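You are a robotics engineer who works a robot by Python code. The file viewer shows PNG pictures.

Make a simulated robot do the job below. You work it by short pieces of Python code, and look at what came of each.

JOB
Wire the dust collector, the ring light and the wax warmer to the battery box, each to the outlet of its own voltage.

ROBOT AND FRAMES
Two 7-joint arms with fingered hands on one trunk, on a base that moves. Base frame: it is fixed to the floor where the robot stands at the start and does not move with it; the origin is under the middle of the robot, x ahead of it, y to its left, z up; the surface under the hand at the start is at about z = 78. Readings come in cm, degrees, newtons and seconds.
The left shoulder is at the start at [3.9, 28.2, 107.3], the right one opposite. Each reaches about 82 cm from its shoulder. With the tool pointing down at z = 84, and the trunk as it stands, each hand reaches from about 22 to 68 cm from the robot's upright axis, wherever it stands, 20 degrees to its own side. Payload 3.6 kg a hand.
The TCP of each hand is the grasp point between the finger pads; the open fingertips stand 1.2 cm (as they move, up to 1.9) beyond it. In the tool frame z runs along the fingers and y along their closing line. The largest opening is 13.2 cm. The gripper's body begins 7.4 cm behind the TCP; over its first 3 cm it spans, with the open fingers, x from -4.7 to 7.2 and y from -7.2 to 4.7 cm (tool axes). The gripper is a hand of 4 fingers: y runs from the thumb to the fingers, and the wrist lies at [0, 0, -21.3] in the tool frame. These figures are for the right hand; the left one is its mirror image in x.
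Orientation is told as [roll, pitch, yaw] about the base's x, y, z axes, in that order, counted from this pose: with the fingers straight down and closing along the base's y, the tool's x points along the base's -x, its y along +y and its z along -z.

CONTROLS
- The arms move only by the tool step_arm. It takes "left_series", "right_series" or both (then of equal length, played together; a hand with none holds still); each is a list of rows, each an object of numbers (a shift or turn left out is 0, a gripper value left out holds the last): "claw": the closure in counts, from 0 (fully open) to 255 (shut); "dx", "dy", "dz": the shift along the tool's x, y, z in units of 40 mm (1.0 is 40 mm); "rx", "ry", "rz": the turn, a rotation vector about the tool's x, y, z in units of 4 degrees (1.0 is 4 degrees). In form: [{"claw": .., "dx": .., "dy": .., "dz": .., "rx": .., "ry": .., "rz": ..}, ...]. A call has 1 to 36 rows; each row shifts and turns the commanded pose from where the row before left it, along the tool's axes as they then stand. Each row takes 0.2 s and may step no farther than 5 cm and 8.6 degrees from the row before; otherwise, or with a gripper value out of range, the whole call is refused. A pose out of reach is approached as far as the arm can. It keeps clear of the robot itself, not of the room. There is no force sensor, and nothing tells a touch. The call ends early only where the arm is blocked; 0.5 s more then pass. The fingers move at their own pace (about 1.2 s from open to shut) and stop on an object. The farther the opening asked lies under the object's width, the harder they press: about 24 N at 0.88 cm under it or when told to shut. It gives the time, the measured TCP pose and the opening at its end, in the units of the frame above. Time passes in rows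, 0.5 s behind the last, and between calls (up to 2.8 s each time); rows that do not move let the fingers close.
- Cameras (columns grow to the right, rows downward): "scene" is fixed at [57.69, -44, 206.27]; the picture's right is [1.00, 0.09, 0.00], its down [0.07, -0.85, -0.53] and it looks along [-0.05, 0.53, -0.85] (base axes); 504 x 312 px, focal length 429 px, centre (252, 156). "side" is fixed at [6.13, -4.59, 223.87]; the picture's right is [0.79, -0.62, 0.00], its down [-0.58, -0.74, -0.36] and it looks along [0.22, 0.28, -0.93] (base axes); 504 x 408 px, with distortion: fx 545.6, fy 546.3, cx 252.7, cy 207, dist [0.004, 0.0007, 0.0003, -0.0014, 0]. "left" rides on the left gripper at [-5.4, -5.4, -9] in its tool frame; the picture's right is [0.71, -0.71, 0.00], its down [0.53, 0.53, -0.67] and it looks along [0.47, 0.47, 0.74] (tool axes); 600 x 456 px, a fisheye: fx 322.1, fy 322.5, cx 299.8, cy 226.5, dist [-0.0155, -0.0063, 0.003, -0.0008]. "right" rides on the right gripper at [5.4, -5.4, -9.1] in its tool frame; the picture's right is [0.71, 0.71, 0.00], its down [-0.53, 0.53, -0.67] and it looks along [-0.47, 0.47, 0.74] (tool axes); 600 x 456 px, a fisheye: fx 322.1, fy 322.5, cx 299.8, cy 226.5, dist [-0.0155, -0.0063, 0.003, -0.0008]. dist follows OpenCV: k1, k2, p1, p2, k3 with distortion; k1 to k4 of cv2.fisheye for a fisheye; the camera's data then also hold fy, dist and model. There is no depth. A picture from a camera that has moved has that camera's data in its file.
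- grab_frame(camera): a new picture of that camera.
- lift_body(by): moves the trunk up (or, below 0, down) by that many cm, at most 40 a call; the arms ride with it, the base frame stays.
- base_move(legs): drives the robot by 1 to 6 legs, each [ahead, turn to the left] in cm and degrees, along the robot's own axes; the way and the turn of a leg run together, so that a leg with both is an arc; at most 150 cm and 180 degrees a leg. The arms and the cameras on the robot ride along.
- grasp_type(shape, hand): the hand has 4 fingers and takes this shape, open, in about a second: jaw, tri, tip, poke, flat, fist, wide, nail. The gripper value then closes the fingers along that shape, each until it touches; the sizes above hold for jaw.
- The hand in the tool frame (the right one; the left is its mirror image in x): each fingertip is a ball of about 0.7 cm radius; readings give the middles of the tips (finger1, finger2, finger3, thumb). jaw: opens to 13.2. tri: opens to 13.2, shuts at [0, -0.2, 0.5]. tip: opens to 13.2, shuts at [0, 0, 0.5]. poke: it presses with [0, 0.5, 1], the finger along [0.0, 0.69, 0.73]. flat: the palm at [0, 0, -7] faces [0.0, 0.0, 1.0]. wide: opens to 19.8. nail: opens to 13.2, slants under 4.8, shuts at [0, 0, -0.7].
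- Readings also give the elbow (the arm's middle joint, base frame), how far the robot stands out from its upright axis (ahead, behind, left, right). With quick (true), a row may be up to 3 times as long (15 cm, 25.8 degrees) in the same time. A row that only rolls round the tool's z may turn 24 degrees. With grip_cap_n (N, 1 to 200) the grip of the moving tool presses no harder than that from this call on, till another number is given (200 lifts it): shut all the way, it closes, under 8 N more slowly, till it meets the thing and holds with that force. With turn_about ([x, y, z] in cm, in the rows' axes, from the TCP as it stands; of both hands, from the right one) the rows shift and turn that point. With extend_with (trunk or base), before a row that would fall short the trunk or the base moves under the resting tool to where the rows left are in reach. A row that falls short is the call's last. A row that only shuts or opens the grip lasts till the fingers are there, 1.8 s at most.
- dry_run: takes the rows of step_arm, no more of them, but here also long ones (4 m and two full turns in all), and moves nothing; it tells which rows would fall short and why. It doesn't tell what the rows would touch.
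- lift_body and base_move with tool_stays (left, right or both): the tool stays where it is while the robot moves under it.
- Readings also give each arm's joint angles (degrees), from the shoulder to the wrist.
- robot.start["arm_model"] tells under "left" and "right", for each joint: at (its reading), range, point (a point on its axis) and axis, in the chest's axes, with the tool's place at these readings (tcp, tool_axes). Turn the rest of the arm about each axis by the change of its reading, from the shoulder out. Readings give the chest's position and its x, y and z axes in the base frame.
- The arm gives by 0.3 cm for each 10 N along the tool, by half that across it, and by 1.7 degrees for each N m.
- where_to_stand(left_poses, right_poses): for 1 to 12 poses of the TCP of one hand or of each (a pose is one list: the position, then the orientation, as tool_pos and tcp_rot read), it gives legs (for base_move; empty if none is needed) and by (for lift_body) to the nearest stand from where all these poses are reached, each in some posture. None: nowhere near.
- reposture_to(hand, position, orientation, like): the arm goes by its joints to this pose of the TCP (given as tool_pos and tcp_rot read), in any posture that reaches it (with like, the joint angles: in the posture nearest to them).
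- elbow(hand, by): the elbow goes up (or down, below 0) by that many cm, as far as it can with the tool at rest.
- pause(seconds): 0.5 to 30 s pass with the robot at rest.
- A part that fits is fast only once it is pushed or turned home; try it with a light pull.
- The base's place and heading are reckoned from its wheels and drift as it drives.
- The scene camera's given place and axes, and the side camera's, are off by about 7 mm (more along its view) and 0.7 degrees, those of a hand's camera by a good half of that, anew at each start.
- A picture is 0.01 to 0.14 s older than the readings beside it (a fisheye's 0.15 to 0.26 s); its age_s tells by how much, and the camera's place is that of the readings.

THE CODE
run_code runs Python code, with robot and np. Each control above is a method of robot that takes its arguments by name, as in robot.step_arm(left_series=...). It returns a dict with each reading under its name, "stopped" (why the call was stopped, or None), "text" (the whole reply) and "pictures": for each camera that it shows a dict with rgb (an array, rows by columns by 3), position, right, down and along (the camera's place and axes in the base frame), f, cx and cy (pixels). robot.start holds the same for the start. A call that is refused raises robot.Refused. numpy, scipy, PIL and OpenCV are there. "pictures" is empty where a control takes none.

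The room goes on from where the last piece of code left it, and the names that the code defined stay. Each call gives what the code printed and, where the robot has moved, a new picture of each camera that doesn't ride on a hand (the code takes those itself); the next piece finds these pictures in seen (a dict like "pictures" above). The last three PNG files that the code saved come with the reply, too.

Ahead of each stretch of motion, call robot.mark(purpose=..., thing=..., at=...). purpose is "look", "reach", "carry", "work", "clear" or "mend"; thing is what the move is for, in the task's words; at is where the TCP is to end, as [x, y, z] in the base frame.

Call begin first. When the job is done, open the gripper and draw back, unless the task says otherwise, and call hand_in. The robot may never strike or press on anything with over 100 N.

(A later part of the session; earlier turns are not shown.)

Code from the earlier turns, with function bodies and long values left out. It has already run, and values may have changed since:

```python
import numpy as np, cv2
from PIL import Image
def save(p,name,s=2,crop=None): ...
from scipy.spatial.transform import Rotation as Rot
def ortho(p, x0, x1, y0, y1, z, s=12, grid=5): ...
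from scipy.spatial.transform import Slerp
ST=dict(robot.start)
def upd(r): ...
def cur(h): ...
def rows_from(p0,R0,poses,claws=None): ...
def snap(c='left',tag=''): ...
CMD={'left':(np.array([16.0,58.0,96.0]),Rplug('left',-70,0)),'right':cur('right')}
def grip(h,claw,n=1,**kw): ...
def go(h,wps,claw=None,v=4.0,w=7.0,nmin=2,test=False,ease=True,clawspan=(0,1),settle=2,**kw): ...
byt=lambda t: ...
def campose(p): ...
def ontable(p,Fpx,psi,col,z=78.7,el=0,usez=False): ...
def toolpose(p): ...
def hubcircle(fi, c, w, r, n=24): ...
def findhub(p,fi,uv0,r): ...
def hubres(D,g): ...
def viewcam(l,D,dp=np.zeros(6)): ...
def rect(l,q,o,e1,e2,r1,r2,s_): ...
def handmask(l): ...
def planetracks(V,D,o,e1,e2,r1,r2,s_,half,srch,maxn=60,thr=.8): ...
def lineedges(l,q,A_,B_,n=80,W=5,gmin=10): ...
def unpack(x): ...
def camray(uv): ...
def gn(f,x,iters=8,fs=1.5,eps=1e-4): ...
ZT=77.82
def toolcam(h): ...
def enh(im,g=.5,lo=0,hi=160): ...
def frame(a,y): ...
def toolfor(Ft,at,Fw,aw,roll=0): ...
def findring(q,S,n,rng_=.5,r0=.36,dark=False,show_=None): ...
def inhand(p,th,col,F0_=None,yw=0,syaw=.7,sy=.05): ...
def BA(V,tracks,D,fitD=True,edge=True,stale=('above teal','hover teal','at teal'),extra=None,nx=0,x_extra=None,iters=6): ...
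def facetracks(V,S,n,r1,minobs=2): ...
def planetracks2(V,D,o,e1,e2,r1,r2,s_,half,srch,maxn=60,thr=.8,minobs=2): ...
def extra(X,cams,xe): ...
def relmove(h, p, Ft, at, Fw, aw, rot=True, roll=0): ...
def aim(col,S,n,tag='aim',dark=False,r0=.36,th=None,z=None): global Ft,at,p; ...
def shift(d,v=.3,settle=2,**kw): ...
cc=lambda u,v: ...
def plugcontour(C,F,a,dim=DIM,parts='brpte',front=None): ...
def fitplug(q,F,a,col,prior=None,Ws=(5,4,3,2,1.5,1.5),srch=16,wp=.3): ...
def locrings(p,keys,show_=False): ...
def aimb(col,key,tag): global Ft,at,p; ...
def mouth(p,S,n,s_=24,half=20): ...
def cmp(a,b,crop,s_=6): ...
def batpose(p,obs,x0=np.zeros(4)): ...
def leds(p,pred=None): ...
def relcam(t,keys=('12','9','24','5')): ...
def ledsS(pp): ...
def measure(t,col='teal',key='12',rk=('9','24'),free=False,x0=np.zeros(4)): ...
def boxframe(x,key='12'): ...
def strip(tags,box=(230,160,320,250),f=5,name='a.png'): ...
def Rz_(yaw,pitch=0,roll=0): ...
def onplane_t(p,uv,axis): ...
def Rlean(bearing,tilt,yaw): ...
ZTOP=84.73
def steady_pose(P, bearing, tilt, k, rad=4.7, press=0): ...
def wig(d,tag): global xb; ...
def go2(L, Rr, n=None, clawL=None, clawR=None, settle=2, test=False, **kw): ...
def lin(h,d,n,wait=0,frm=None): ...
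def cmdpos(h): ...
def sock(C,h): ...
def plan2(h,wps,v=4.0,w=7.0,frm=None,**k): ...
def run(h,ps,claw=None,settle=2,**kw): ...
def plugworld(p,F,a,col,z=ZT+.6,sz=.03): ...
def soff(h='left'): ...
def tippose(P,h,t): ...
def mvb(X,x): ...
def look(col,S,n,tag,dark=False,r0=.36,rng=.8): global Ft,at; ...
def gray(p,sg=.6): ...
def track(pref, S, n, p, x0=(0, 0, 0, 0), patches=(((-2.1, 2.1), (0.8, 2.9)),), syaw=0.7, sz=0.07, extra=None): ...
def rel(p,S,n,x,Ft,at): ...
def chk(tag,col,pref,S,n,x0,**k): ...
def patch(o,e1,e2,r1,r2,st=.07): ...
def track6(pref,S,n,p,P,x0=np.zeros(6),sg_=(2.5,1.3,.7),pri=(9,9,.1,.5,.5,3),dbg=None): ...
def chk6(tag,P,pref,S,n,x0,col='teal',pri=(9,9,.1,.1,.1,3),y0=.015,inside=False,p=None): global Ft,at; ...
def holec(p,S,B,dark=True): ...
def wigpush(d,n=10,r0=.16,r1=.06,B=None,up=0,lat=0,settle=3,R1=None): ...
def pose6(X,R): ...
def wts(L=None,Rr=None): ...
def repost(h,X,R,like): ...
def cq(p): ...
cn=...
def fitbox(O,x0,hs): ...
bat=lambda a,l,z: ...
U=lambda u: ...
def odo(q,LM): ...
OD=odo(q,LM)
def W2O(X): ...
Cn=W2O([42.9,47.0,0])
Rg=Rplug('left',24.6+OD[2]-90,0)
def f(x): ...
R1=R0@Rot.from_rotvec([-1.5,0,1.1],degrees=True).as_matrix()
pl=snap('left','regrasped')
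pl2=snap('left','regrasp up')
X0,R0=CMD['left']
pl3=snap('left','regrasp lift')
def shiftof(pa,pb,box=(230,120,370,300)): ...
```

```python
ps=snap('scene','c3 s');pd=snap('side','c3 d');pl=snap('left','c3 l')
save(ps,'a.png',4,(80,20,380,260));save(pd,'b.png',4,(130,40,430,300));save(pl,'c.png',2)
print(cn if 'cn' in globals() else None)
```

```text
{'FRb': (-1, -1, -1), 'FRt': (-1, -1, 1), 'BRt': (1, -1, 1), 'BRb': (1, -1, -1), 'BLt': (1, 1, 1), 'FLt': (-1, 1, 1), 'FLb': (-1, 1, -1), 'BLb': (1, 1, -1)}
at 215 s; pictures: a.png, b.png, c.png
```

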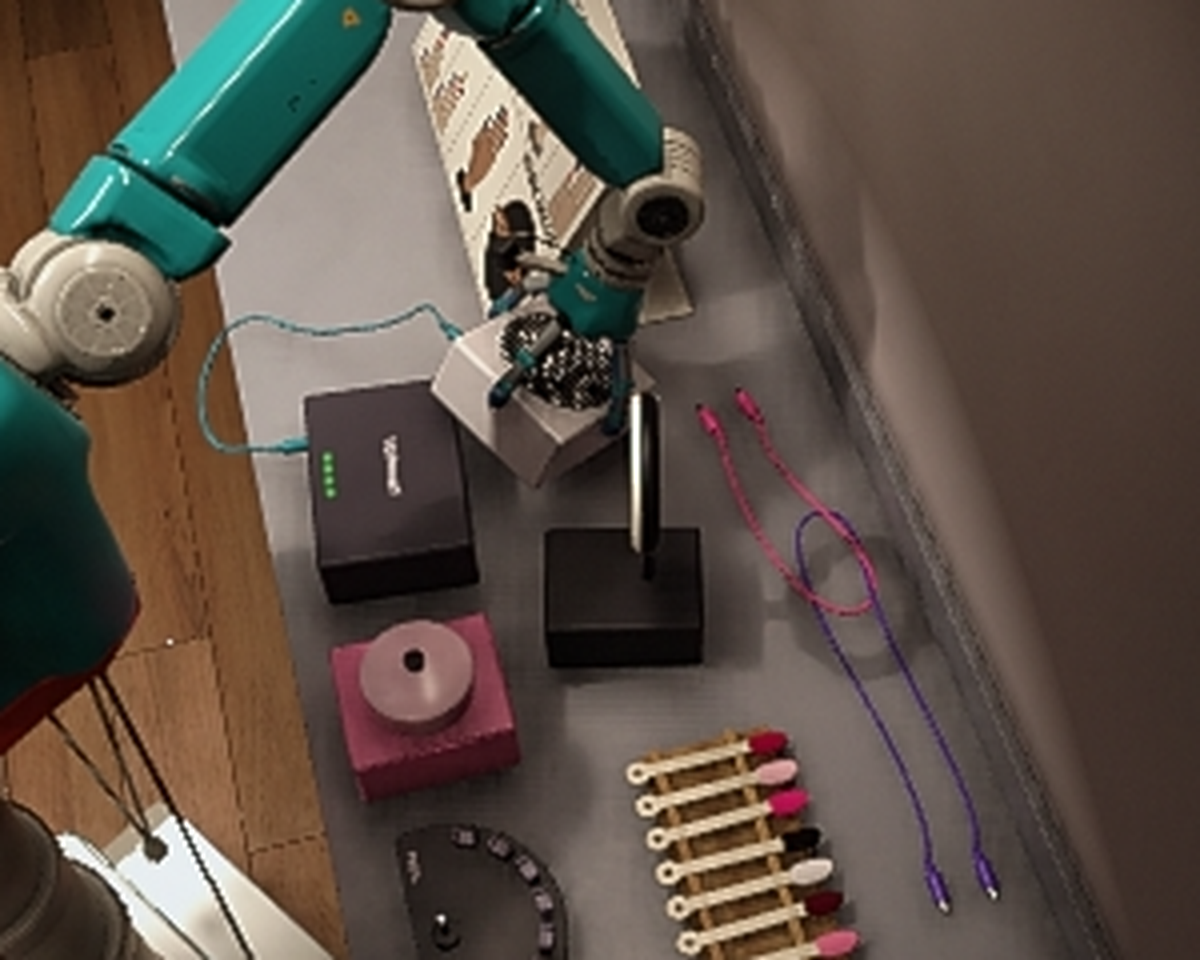

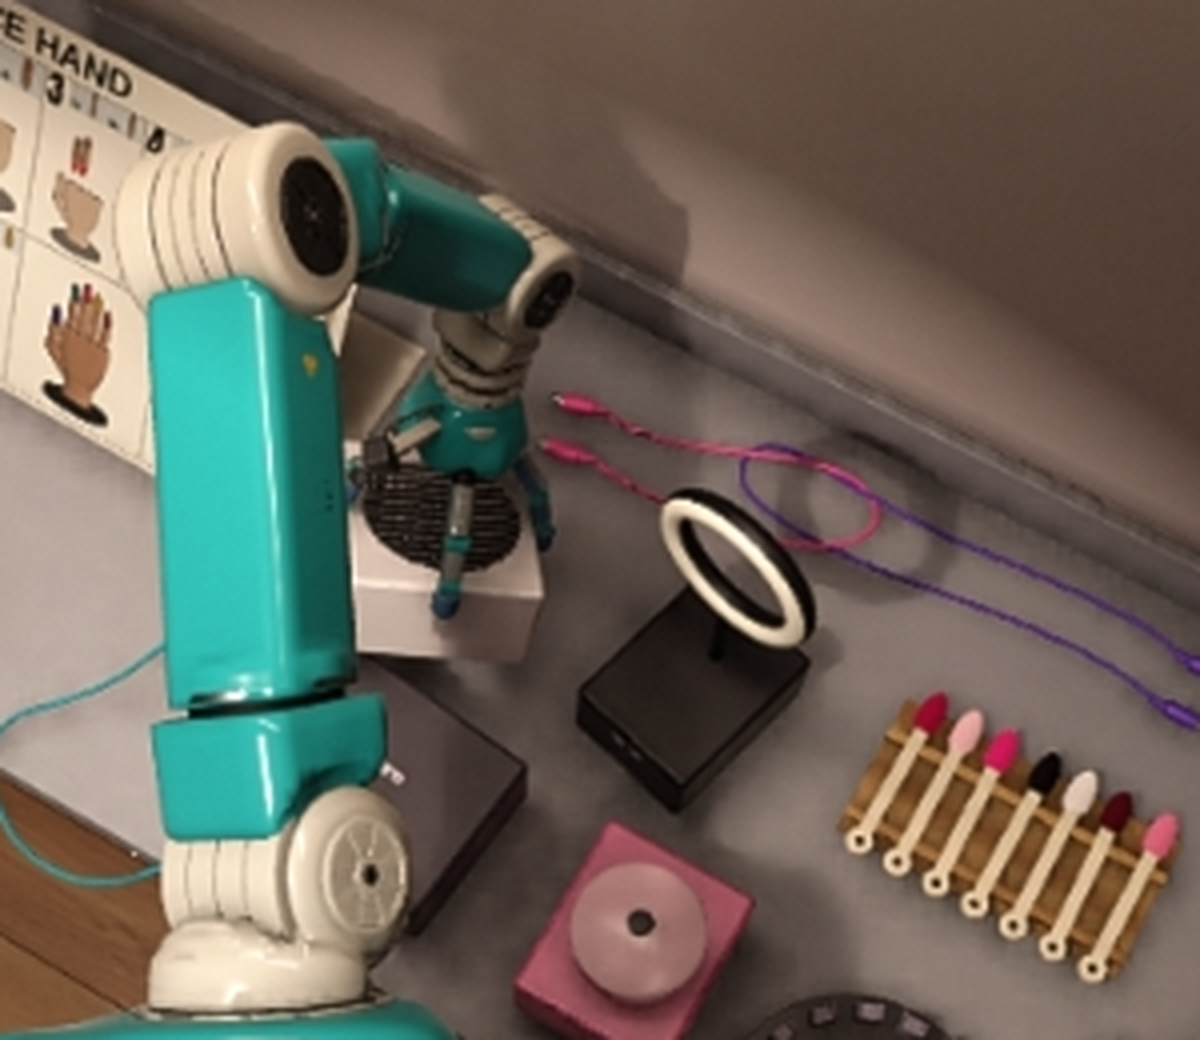

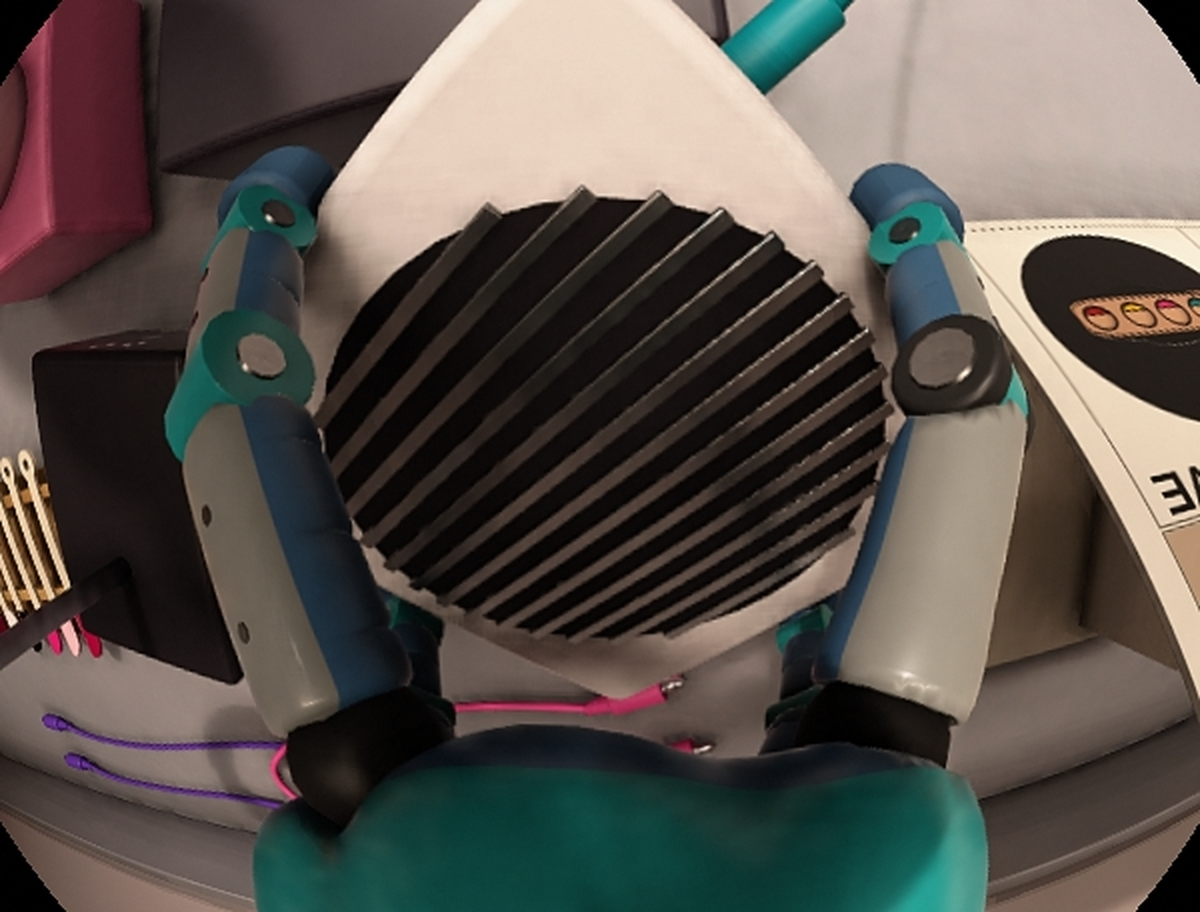

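```python
print(globals().get('hs'))
X0,R0=CMD['left']
# box in tool frame
hx,hy=6.73,6.2
Bc=np.array([[sx*hx,sy*hy+.15,z] for sx in(-1,1) for sy in(-1,1) for z in(-.7,6.2)])
def edges(X,R,n=12):
    C=X+Bc@R.T;E=[]
    for i in range(8):
        for j in range(i):
            if bin(i^j).count('1')==1: E+=[C[i]+(C[j]-C[i])*t for t in np.linspace(0,1,n)]
    return np.array(E)
def sdbox(P,c,h,hs_):
    Q=Rot.from_euler('z',-h,degrees=True).apply(P-c);d=np.abs(Q)-hs_
    return np.linalg.norm(np.maximum(d,0),axis=1)+np.minimum(d.max(1),0)
zc=(ZT+ZTOP)/2
OB={'bat':(W2O([27.1,36.3,zc]),15.4+OD[2],np.array([6.3,8.75,3.45])),'ring':(W2O([48.5,27.4,zc]),7+OD[2],np.array([6.3,4.75,3.45]))}
s0,s1=W2O([32.9,54.7,0]),W2O([51.2,61.2,0]);ns=np.cross([0,0,1],(s1-s0)/np.linalg.norm(s1-s0))
def rep(X,R):
    E=edges(X,R,40);T=X+np.array(ST['left_fingertips'])@R.T
    return 'low %.2f'%(E[:,2].min()-ZT),{k:round(float(sdbox(E,*o).min()),2) for k,o in OB.items()},'stand box %.2f tips %.2f'%(-((E-s0)@ns).max(),-((T-s0)@ns).max()-.7)
print(rep(X0,R0));print(np.round(X0+Bc@R0.T,1))
Xg=np.r_[Cn[:2],84.0]-Rg@[0,.15,0]
print(Xg,rep(Xg,Rg),Rot.from_matrix(Rg@R0.T).as_rotvec(degrees=True))
sl=Slerp([0,1],Rot.from_matrix([R0,Rg]))
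path=[]
N=14
for i in range(1,N+1):
    f=i/N;fr=np.clip((f-.08)/.8,0,1);R=sl(fr).as_matrix()
    # bottom-centre path
    b0=X0+R0@[0,.15,6.2];b1=np.r_[Cn[:2],0]
    g=min(1,f/.8);b=b0+(b1-b0)*g
    X=b-R@[0,.15,6.2];E=edges(X,R);X[2]+=ZT+(1.0-.4*f)-E[:,2].min()
    path.append((X,R));print(i,X.round(2),rep(X,R))
```

```text
[6.25 6.85 3.46]
('low 1.25', {'bat': 1.36, 'ring': 4.28}, 'stand box 2.72 tips 5.22')
[[33.8 43.4 93.3]
 [31.  42.2 87.2]
 [43.1 35.7 90.5]
 [40.2 34.5 84.3]
 [40.8 53.7 88.1]
 [37.9 52.5 81.9]
 [50.1 45.9 85.2]
 [47.2 44.7 79.1]]
[43.54 46.24 84.  ] ('low -0.02', {'bat': 5.0, 'ring': 7.14}, 'stand box 3.35 tips 2.55') [ 22.43 -17.07  59.71]
1 [41.96 44.88 88.4 ] ('low 0.97', {'bat': 1.35, 'ring': 4.35}, 'stand box 2.61 tips 5.11')
2 [42.14 45.16 88.23] ('low 0.94', {'bat': 1.07, 'ring': 4.42}, 'stand box 2.25 tips 5.25')
3 [42.29 45.41 88.  ] ('low 0.91', {'bat': 0.71, 'ring': 4.72}, 'stand box 1.95 tips 5.18')
4 [42.44 45.63 87.73] ('low 0.89', {'bat': 0.34, 'ring': 5.11}, 'stand box 1.77 tips 4.54')
5 [42.6  45.83 87.44] ('low 0.86', {'bat': 0.6, 'ring': 5.57}, 'stand box 1.69 tips 3.97')
6 [42.75 45.99 87.12] ('low 0.83', {'bat': 1.24, 'ring': 6.12}, 'stand box 1.73 tips 3.49')
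7 [42.91 46.14 86.77] ('low 0.80', {'bat': 1.98, 'ring': 6.74}, 'stand box 1.88 tips 3.08')
8 [43.09 46.26 86.41] ('low 0.77', {'bat': 2.8, 'ring': 7.43}, 'stand box 2.13 tips 2.77')
9 [43.27 46.35 86.02] ('low 0.74', {'bat': 3.71, 'ring': 8.18}, 'stand box 2.48 tips 2.54')
10 [43.47 46.42 85.62] ('low 0.71', {'bat': 4.7, 'ring': 8.13}, 'stand box 2.93 tips 2.40')
11 [43.69 46.48 85.22] ('low 0.69', {'bat': 5.38, 'ring': 7.81}, 'stand box 3.48 tips 2.35')
12 [43.59 46.31 84.8 ] ('low 0.66', {'bat': 5.13, 'ring': 7.28}, 'stand box 3.47 tips 2.48')
13 [43.54 46.24 84.65] ('low 0.63', {'bat': 5.0, 'ring': 7.14}, 'stand box 3.35 tips 2.55')
14 [43.54 46.24 84.62] ('low 0.60', {'bat': 5.0, 'ring': 7.14}, 'stand box 3.35 tips 2.55')
at 215 s; pictures: none, as the robot has not moved
```

```python
path=[];N=16
for i in range(1,N+1):
    f=i/N;fr=np.clip((f-.1)/.82,0,1);R=sl(fr).as_matrix()
    b0=X0+R0@[0,.15,6.2];b1=np.r_[Cn[:2],0]
    gx=min(1,f/.5);gy=min(1,f/.8);b=b0+(b1-b0)*[gx,gy,0]
    X=b-R@[0,.15,6.2];E=edges(X,R);X[2]+=ZT+(1.1-.5*f)-E[:,2].min()
    path.append((X,R));print(i,X.round(2),rep(X,R))
rows=rows_from(X0,R0,path);print(robot.dry_run(left_series=rows)['text'])
```

```text
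1 [42.12 44.85 88.5 ] ('low 1.07', {'bat': 1.5, 'ring': 4.27}, 'stand box 2.69 tips 5.19')
2 [42.61 45.08 88.41] ('low 1.04', {'bat': 1.59, 'ring': 4.31}, 'stand box 2.56 tips 5.26')
3 [42.97 45.32 88.23] ('low 1.01', {'bat': 1.39, 'ring': 4.5}, 'stand box 2.32 tips 5.50')
4 [43.32 45.53 88.02] ('low 0.97', {'bat': 1.17, 'ring': 4.76}, 'stand box 2.15 tips 5.31')
5 [43.67 45.72 87.78] ('low 0.94', {'bat': 1.32, 'ring': 5.08}, 'stand box 2.07 tips 4.84')
6 [44.03 45.9  87.53] ('low 0.91', {'bat': 1.95, 'ring': 5.45}, 'stand box 2.07 tips 4.41')
7 [44.38 46.05 87.25] ('low 0.88', {'bat': 2.71, 'ring': 5.89}, 'stand box 2.15 tips 4.05')
8 [44.75 46.19 86.96] ('low 0.85', {'bat': 3.53, 'ring': 6.37}, 'stand box 2.31 tips 3.75')
9 [44.54 46.3  86.65] ('low 0.82', {'bat': 3.86, 'ring': 6.98}, 'stand box 2.36 tips 3.32')
10 [44.34 46.4  86.32] ('low 0.79', {'bat': 4.25, 'ring': 7.63}, 'stand box 2.49 tips 2.96')
11 [44.15 46.48 85.98] ('low 0.76', {'bat': 4.7, 'ring': 8.27}, 'stand box 2.70 tips 2.67')
12 [43.96 46.55 85.63] ('low 0.72', {'bat': 5.2, 'ring': 8.16}, 'stand box 2.97 tips 2.44')
13 [43.8  46.56 85.28] ('low 0.69', {'bat': 5.51, 'ring': 7.91}, 'stand box 3.35 tips 2.32')
14 [43.64 46.38 84.92] ('low 0.66', {'bat': 5.24, 'ring': 7.43}, 'stand box 3.59 tips 2.43')
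15 [43.54 46.24 84.65] ('low 0.63', {'bat': 5.0, 'ring': 7.14}, 'stand box 3.35 tips 2.55')
16 [43.54 46.24 84.62] ('low 0.60', {'bat': 5.0, 'ring': 7.14}, 'stand box 3.35 tips 2.55')
every row is in reach
left fingertips at the last pose, as now bent (base frame): [[46.5, 39.5, 84.3], [49.9, 49.1, 84.1], [40.5, 53.0, 84.3], [37.3, 43.5, 84.0]]
at 215 s; pictures: scene, side
```

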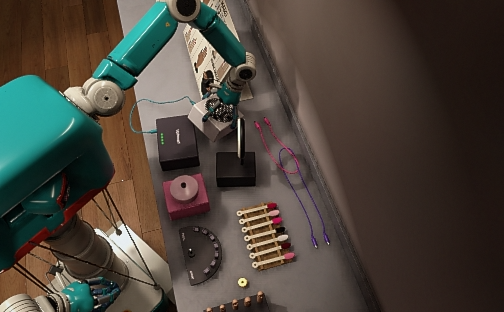

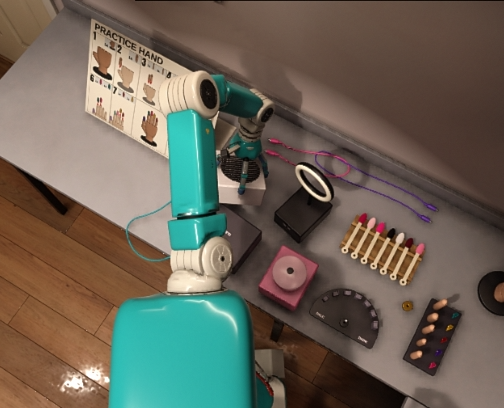

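```python
robot.mark(purpose='mend',thing='dust collector',at=[float(v) for v in Xg])
r=run('left',path,settle=2)
pl=snap('left','dust level');save(pl,'c.png',2)
ps=snap('scene','c3 s');pd=snap('side','c3 d')
save(ps,'a.png',6,(120,60,300,200));save(pd,'b.png',6,(160,90,340,250))
```

```text
stopped: None | t 219.9 left [43.49, 46.19, 84.68] [0.2, 0.0, -66.4] w 12.6 q [26.0, 118.9, -94.6, 111.1, 111.9, -21.5, 42.4] elbow [31.38, 47.25, 132.69] chest [-3.31, 2.19, 120.0]
["left joints allow a turn about the tool's z of: [210.0, -130.0]"]
  lag [-0.05 -0.05  0.06] [ 0.08 -0.18 -0.05] tips [[-7.46, -0.02, 0.3], [0.0, 7.06, 0.49], [7.4, -0.01, 0.26], [-0.01, -6.75, 0.57]]
at 220 s; pictures: scene, side, c.png, a.png, b.png
```

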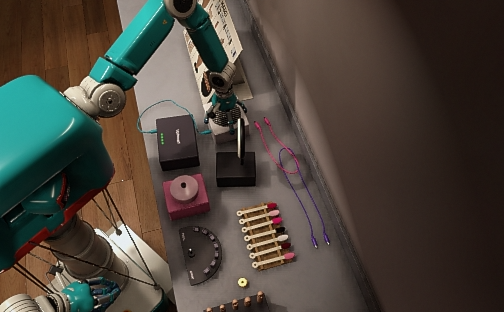

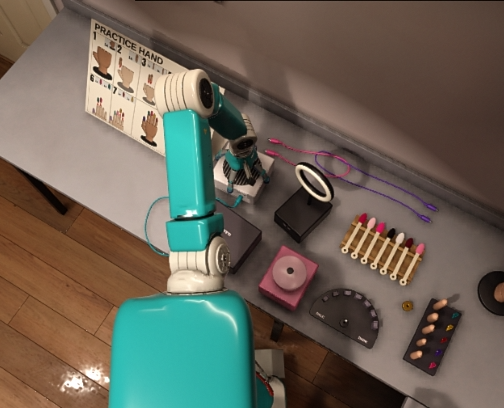

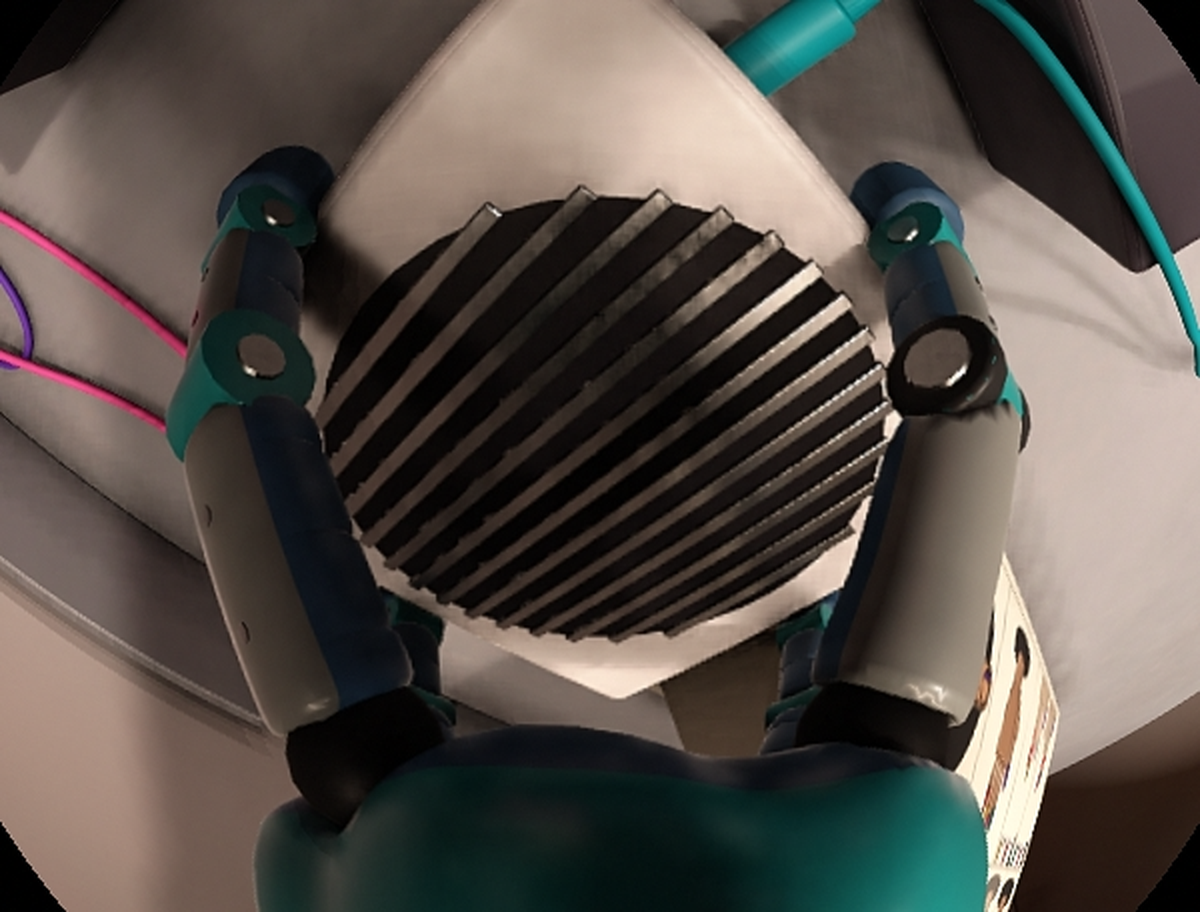

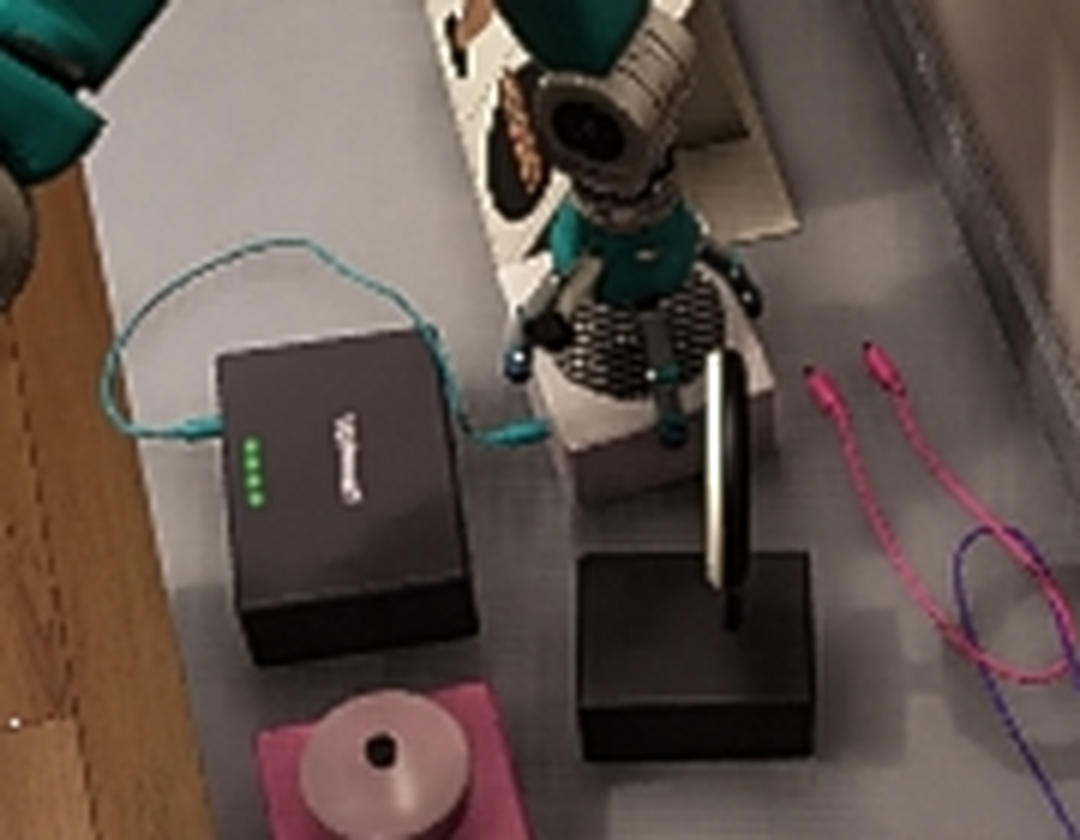

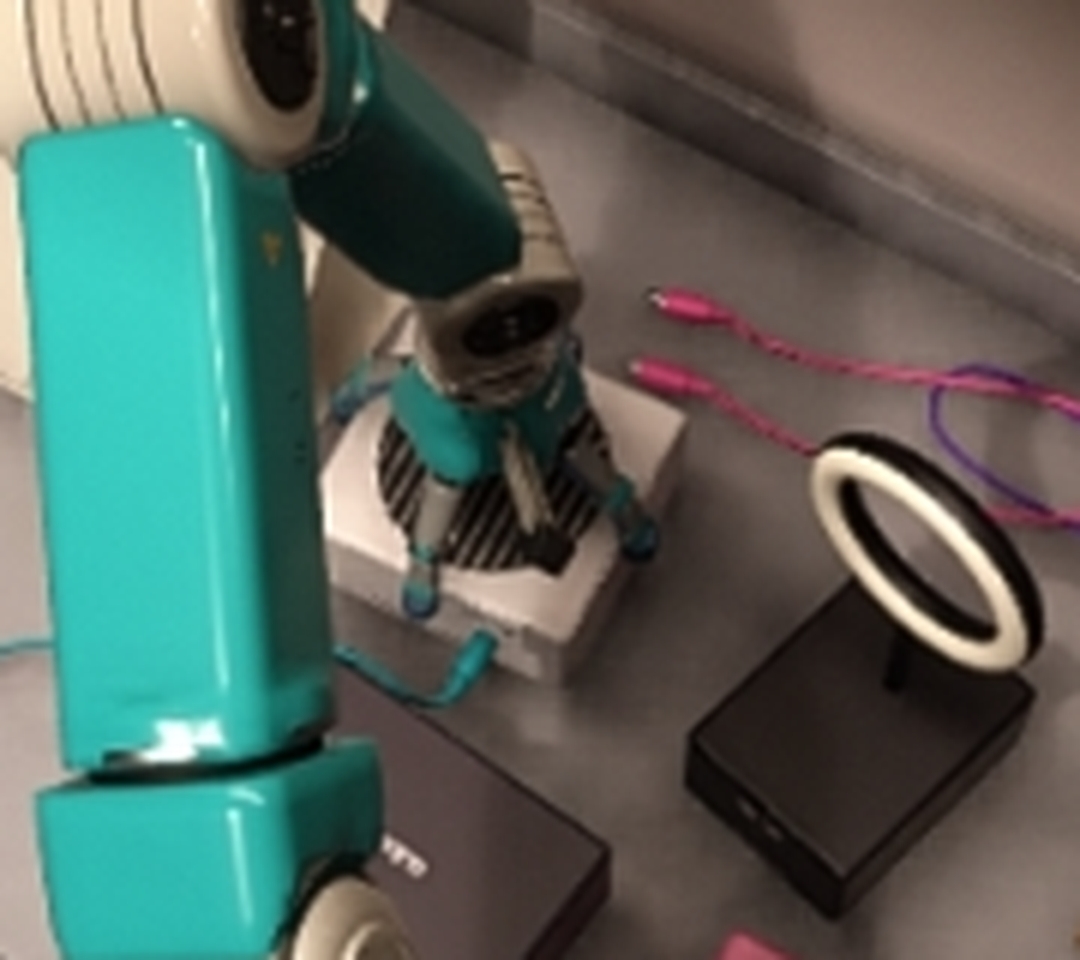

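```python
robot.mark(purpose='carry',thing='dust collector',at=[float(v) for v in Xg])
r=run('left',lin('left',[0,0,-.68],2),settle=1)
robot.mark(purpose='clear',thing='dust collector',at=[float(Xg[0]),float(Xg[1]),90.])
r=run('left',[CMD['left']]*3,claw=[120,70,55],settle=1)
pl=snap('left','dust down');save(pl,'c.png',2)
```

```text
stopped: None | t 221.0 left [43.54, 46.32, 84.13] [0.0, -0.2, -66.2] w 12.6 q [25.9, 118.0, -95.1, 110.3, 112.9, -20.9, 41.3] elbow [31.97, 47.3, 132.21] chest [-3.34, 2.19, 120.0]
["left joints allow a turn about the tool's z of: [210.0, -130.0]"]
  lag [-0.    0.08  0.19] [-0.18 -0.08  0.15] tips [[-7.46, -0.02, 0.3], [0.0, 7.06, 0.49], [7.4, -0.01, 0.26], [-0.01, -6.75, 0.57]]
stopped: None | t 223.0 left [43.46, 46.16, 83.95] [0.2, 0.0, -66.2] w 15.5 q [25.4, 117.7, -94.7, 110.5, 111.1, -20.6, 43.2] elbow [32.03, 47.54, 132.23] chest [-3.36, 2.14, 120.0]
["left joints allow a turn about the tool's z of: [210.0, -130.0]"]
  lag [-0.08 -0.08  0.01] [ 0.08 -0.18  0.15] tips [[-8.52, 0.09, -0.12], [0.07, 8.41, -0.22], [8.39, -0.03, -0.16], [-0.07, -8.38, -0.16]]
at 223 s; pictures: scene, side, c.png
```

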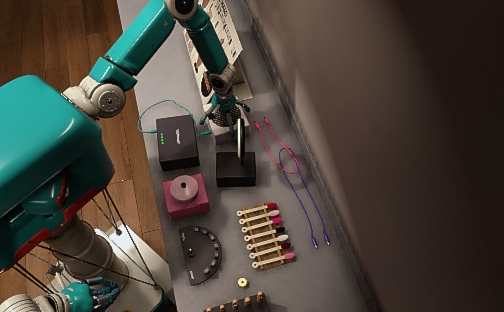

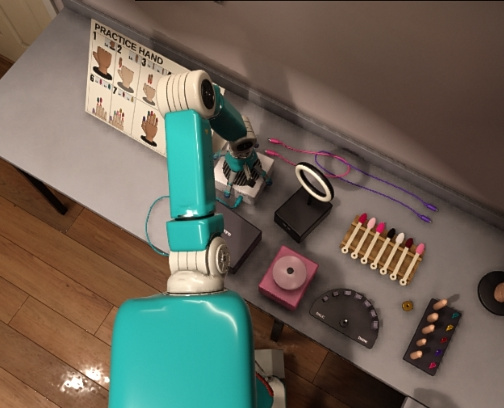

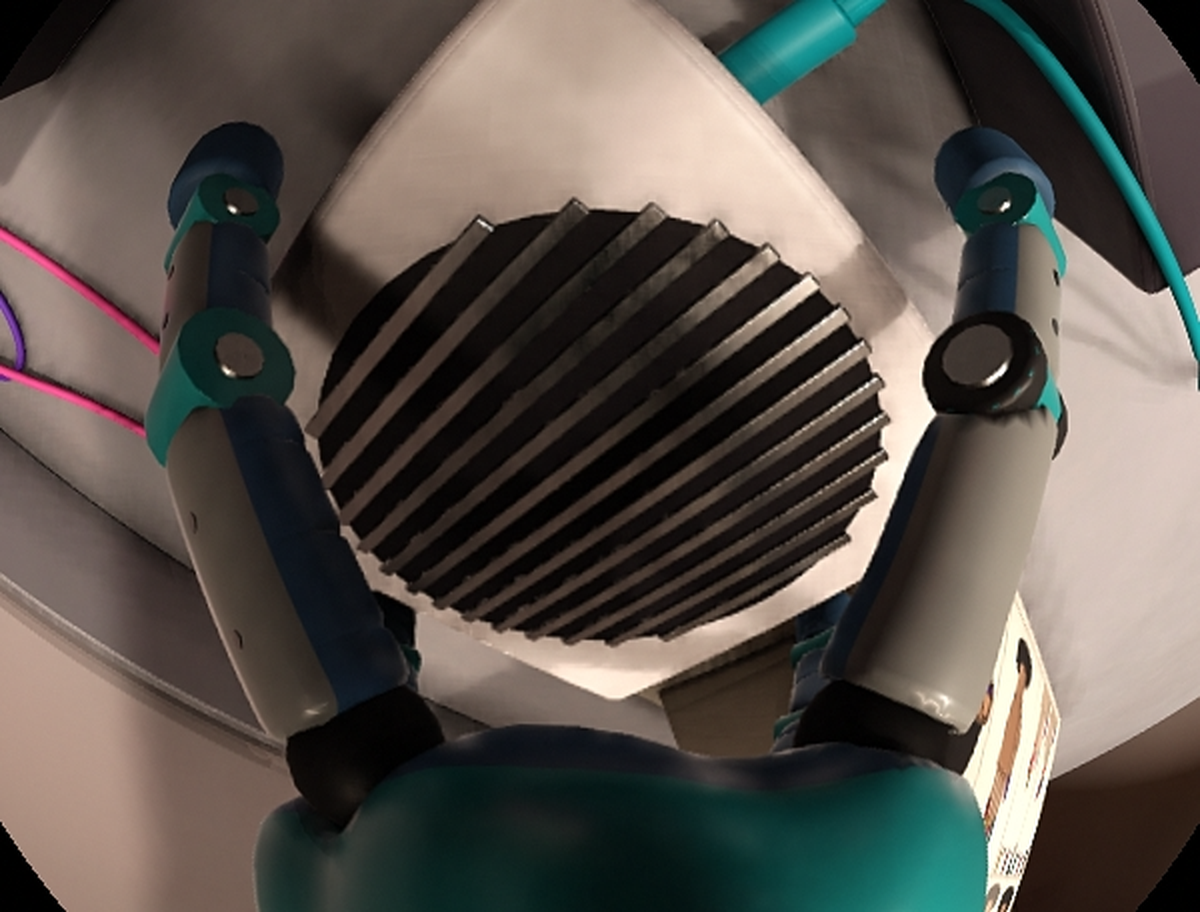

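```python
import linecache
ks=[k for k in linecache.cache if k.startswith('code')]
src={int(k[4:]):''.join(linecache.cache[k][2]) for k in ks}
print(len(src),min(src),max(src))
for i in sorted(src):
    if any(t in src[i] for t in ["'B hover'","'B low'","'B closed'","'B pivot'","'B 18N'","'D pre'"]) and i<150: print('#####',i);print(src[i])
print(byt('B hover')['tips'],byt('B closed')['tips'],byt('B 18N')['tips'])
```

```text
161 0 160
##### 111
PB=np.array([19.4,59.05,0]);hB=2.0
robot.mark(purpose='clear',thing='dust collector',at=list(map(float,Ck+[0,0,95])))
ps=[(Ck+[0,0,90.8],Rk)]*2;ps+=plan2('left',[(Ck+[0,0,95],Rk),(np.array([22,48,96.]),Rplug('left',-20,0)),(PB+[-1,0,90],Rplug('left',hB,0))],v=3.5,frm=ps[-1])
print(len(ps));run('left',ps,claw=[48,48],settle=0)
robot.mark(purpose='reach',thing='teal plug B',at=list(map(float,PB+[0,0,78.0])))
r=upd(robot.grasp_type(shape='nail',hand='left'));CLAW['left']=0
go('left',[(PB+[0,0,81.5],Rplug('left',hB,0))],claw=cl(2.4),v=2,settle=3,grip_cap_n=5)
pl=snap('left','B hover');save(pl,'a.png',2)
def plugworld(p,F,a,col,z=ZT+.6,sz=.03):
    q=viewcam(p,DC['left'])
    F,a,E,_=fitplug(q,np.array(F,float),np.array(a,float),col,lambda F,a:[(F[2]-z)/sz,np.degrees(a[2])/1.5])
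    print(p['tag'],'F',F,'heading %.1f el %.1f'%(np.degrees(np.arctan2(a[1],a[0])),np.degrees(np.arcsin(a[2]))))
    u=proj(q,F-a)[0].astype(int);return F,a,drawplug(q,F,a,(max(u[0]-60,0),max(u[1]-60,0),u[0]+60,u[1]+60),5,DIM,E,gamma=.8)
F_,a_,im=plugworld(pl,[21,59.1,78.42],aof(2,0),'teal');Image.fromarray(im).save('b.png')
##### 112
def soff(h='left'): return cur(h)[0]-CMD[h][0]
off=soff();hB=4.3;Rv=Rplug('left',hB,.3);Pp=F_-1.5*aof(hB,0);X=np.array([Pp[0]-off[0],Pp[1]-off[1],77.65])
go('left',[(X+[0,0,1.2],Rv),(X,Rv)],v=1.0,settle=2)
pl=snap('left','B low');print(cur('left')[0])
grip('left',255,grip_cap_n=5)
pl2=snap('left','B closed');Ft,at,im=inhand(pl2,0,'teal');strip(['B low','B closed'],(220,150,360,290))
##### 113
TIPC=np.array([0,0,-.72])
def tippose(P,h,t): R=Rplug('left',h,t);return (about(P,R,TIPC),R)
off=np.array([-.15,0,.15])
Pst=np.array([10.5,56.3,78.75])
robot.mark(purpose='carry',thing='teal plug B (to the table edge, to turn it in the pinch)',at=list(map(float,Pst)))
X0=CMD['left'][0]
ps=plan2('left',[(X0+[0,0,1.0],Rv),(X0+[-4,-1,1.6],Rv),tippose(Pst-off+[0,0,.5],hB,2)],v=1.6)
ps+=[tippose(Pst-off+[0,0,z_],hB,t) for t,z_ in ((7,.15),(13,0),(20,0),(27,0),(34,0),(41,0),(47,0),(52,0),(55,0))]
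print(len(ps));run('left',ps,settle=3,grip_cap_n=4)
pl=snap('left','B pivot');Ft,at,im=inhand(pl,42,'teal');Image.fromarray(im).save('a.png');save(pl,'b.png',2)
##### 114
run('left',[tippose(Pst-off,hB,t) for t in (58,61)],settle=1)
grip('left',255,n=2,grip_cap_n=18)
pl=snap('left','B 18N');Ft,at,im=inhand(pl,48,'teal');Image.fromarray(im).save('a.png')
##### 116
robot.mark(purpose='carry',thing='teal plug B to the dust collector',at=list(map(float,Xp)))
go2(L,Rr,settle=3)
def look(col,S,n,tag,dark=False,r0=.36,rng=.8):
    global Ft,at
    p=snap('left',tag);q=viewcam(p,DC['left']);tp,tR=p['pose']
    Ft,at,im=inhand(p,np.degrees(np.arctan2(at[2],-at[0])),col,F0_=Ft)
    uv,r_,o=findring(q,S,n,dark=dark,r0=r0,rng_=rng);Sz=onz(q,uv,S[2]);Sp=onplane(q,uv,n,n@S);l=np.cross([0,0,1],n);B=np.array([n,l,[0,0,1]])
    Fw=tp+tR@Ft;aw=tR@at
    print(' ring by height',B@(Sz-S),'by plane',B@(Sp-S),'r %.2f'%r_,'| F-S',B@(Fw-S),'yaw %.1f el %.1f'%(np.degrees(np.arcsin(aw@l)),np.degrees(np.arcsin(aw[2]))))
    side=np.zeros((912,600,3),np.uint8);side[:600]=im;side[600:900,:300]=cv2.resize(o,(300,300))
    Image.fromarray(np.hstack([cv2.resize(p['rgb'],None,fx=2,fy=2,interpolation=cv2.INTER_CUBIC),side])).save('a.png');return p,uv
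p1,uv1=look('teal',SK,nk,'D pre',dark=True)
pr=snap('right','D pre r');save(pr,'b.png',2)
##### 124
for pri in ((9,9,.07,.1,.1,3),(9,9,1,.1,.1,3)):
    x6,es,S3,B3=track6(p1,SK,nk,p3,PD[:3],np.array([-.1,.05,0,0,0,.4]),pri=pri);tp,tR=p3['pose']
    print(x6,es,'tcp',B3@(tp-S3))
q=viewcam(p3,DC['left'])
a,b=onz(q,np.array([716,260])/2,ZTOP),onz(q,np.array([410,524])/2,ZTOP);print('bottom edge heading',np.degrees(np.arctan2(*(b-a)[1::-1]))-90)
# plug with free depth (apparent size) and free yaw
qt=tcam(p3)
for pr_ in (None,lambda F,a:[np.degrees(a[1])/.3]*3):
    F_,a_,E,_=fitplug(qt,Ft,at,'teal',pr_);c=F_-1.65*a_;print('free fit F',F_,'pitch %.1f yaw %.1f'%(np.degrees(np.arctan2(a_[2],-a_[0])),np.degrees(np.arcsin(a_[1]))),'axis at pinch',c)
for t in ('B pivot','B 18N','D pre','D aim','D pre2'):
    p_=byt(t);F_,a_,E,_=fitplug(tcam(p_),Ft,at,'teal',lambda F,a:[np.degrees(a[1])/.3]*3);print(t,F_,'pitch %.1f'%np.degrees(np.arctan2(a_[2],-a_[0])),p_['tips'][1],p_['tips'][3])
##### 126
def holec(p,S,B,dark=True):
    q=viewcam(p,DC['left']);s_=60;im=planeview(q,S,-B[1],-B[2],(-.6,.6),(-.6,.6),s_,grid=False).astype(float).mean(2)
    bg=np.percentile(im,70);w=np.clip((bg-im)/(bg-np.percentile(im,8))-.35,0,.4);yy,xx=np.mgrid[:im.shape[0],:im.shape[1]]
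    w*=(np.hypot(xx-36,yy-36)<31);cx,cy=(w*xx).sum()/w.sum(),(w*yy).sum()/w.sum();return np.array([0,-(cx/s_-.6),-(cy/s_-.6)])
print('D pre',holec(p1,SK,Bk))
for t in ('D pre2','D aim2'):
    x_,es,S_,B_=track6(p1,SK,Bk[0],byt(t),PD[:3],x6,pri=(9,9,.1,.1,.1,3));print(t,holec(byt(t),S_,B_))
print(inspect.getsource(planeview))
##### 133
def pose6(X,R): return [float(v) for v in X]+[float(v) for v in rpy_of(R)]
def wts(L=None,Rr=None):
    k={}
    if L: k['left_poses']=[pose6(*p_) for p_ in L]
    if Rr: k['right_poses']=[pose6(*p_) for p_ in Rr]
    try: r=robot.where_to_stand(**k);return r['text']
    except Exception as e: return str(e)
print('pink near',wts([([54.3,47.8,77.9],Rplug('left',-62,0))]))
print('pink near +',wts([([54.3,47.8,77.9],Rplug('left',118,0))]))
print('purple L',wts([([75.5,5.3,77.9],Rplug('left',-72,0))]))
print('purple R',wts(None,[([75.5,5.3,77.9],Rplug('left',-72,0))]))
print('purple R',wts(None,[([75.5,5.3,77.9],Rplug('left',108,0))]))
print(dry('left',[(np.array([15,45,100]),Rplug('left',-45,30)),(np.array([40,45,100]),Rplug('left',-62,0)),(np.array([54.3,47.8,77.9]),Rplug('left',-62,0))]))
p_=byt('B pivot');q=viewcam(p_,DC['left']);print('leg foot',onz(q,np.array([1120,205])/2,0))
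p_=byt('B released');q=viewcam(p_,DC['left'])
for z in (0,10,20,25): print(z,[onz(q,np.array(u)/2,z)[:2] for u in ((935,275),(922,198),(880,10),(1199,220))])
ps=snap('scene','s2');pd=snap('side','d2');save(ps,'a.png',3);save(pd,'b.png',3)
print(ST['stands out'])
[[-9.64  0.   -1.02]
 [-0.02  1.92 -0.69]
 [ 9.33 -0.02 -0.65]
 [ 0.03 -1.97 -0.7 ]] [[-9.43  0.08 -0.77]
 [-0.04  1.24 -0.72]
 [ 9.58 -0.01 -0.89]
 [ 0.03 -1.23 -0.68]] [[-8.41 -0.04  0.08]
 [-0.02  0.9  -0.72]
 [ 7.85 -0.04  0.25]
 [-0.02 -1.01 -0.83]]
at 223 s; pictures: none, as the robot has not moved
```

```python
ps=snap('scene','c3 s2');pd=snap('side','c3 d2')
a=ortho(cq(ps),0,90,-10,75,ZT+.3,12);Image.fromarray(enh(a,.7,0,220)).save('a.png')
b=ortho(cq(pd),0,90,-10,75,ZT+.3,12);Image.fromarray(enh(b,.7,0,220)).save('b.png')
save(byt('B hover'),'c.png',2)
```

```text
at 223 s; pictures: a.png, b.png, c.png
```

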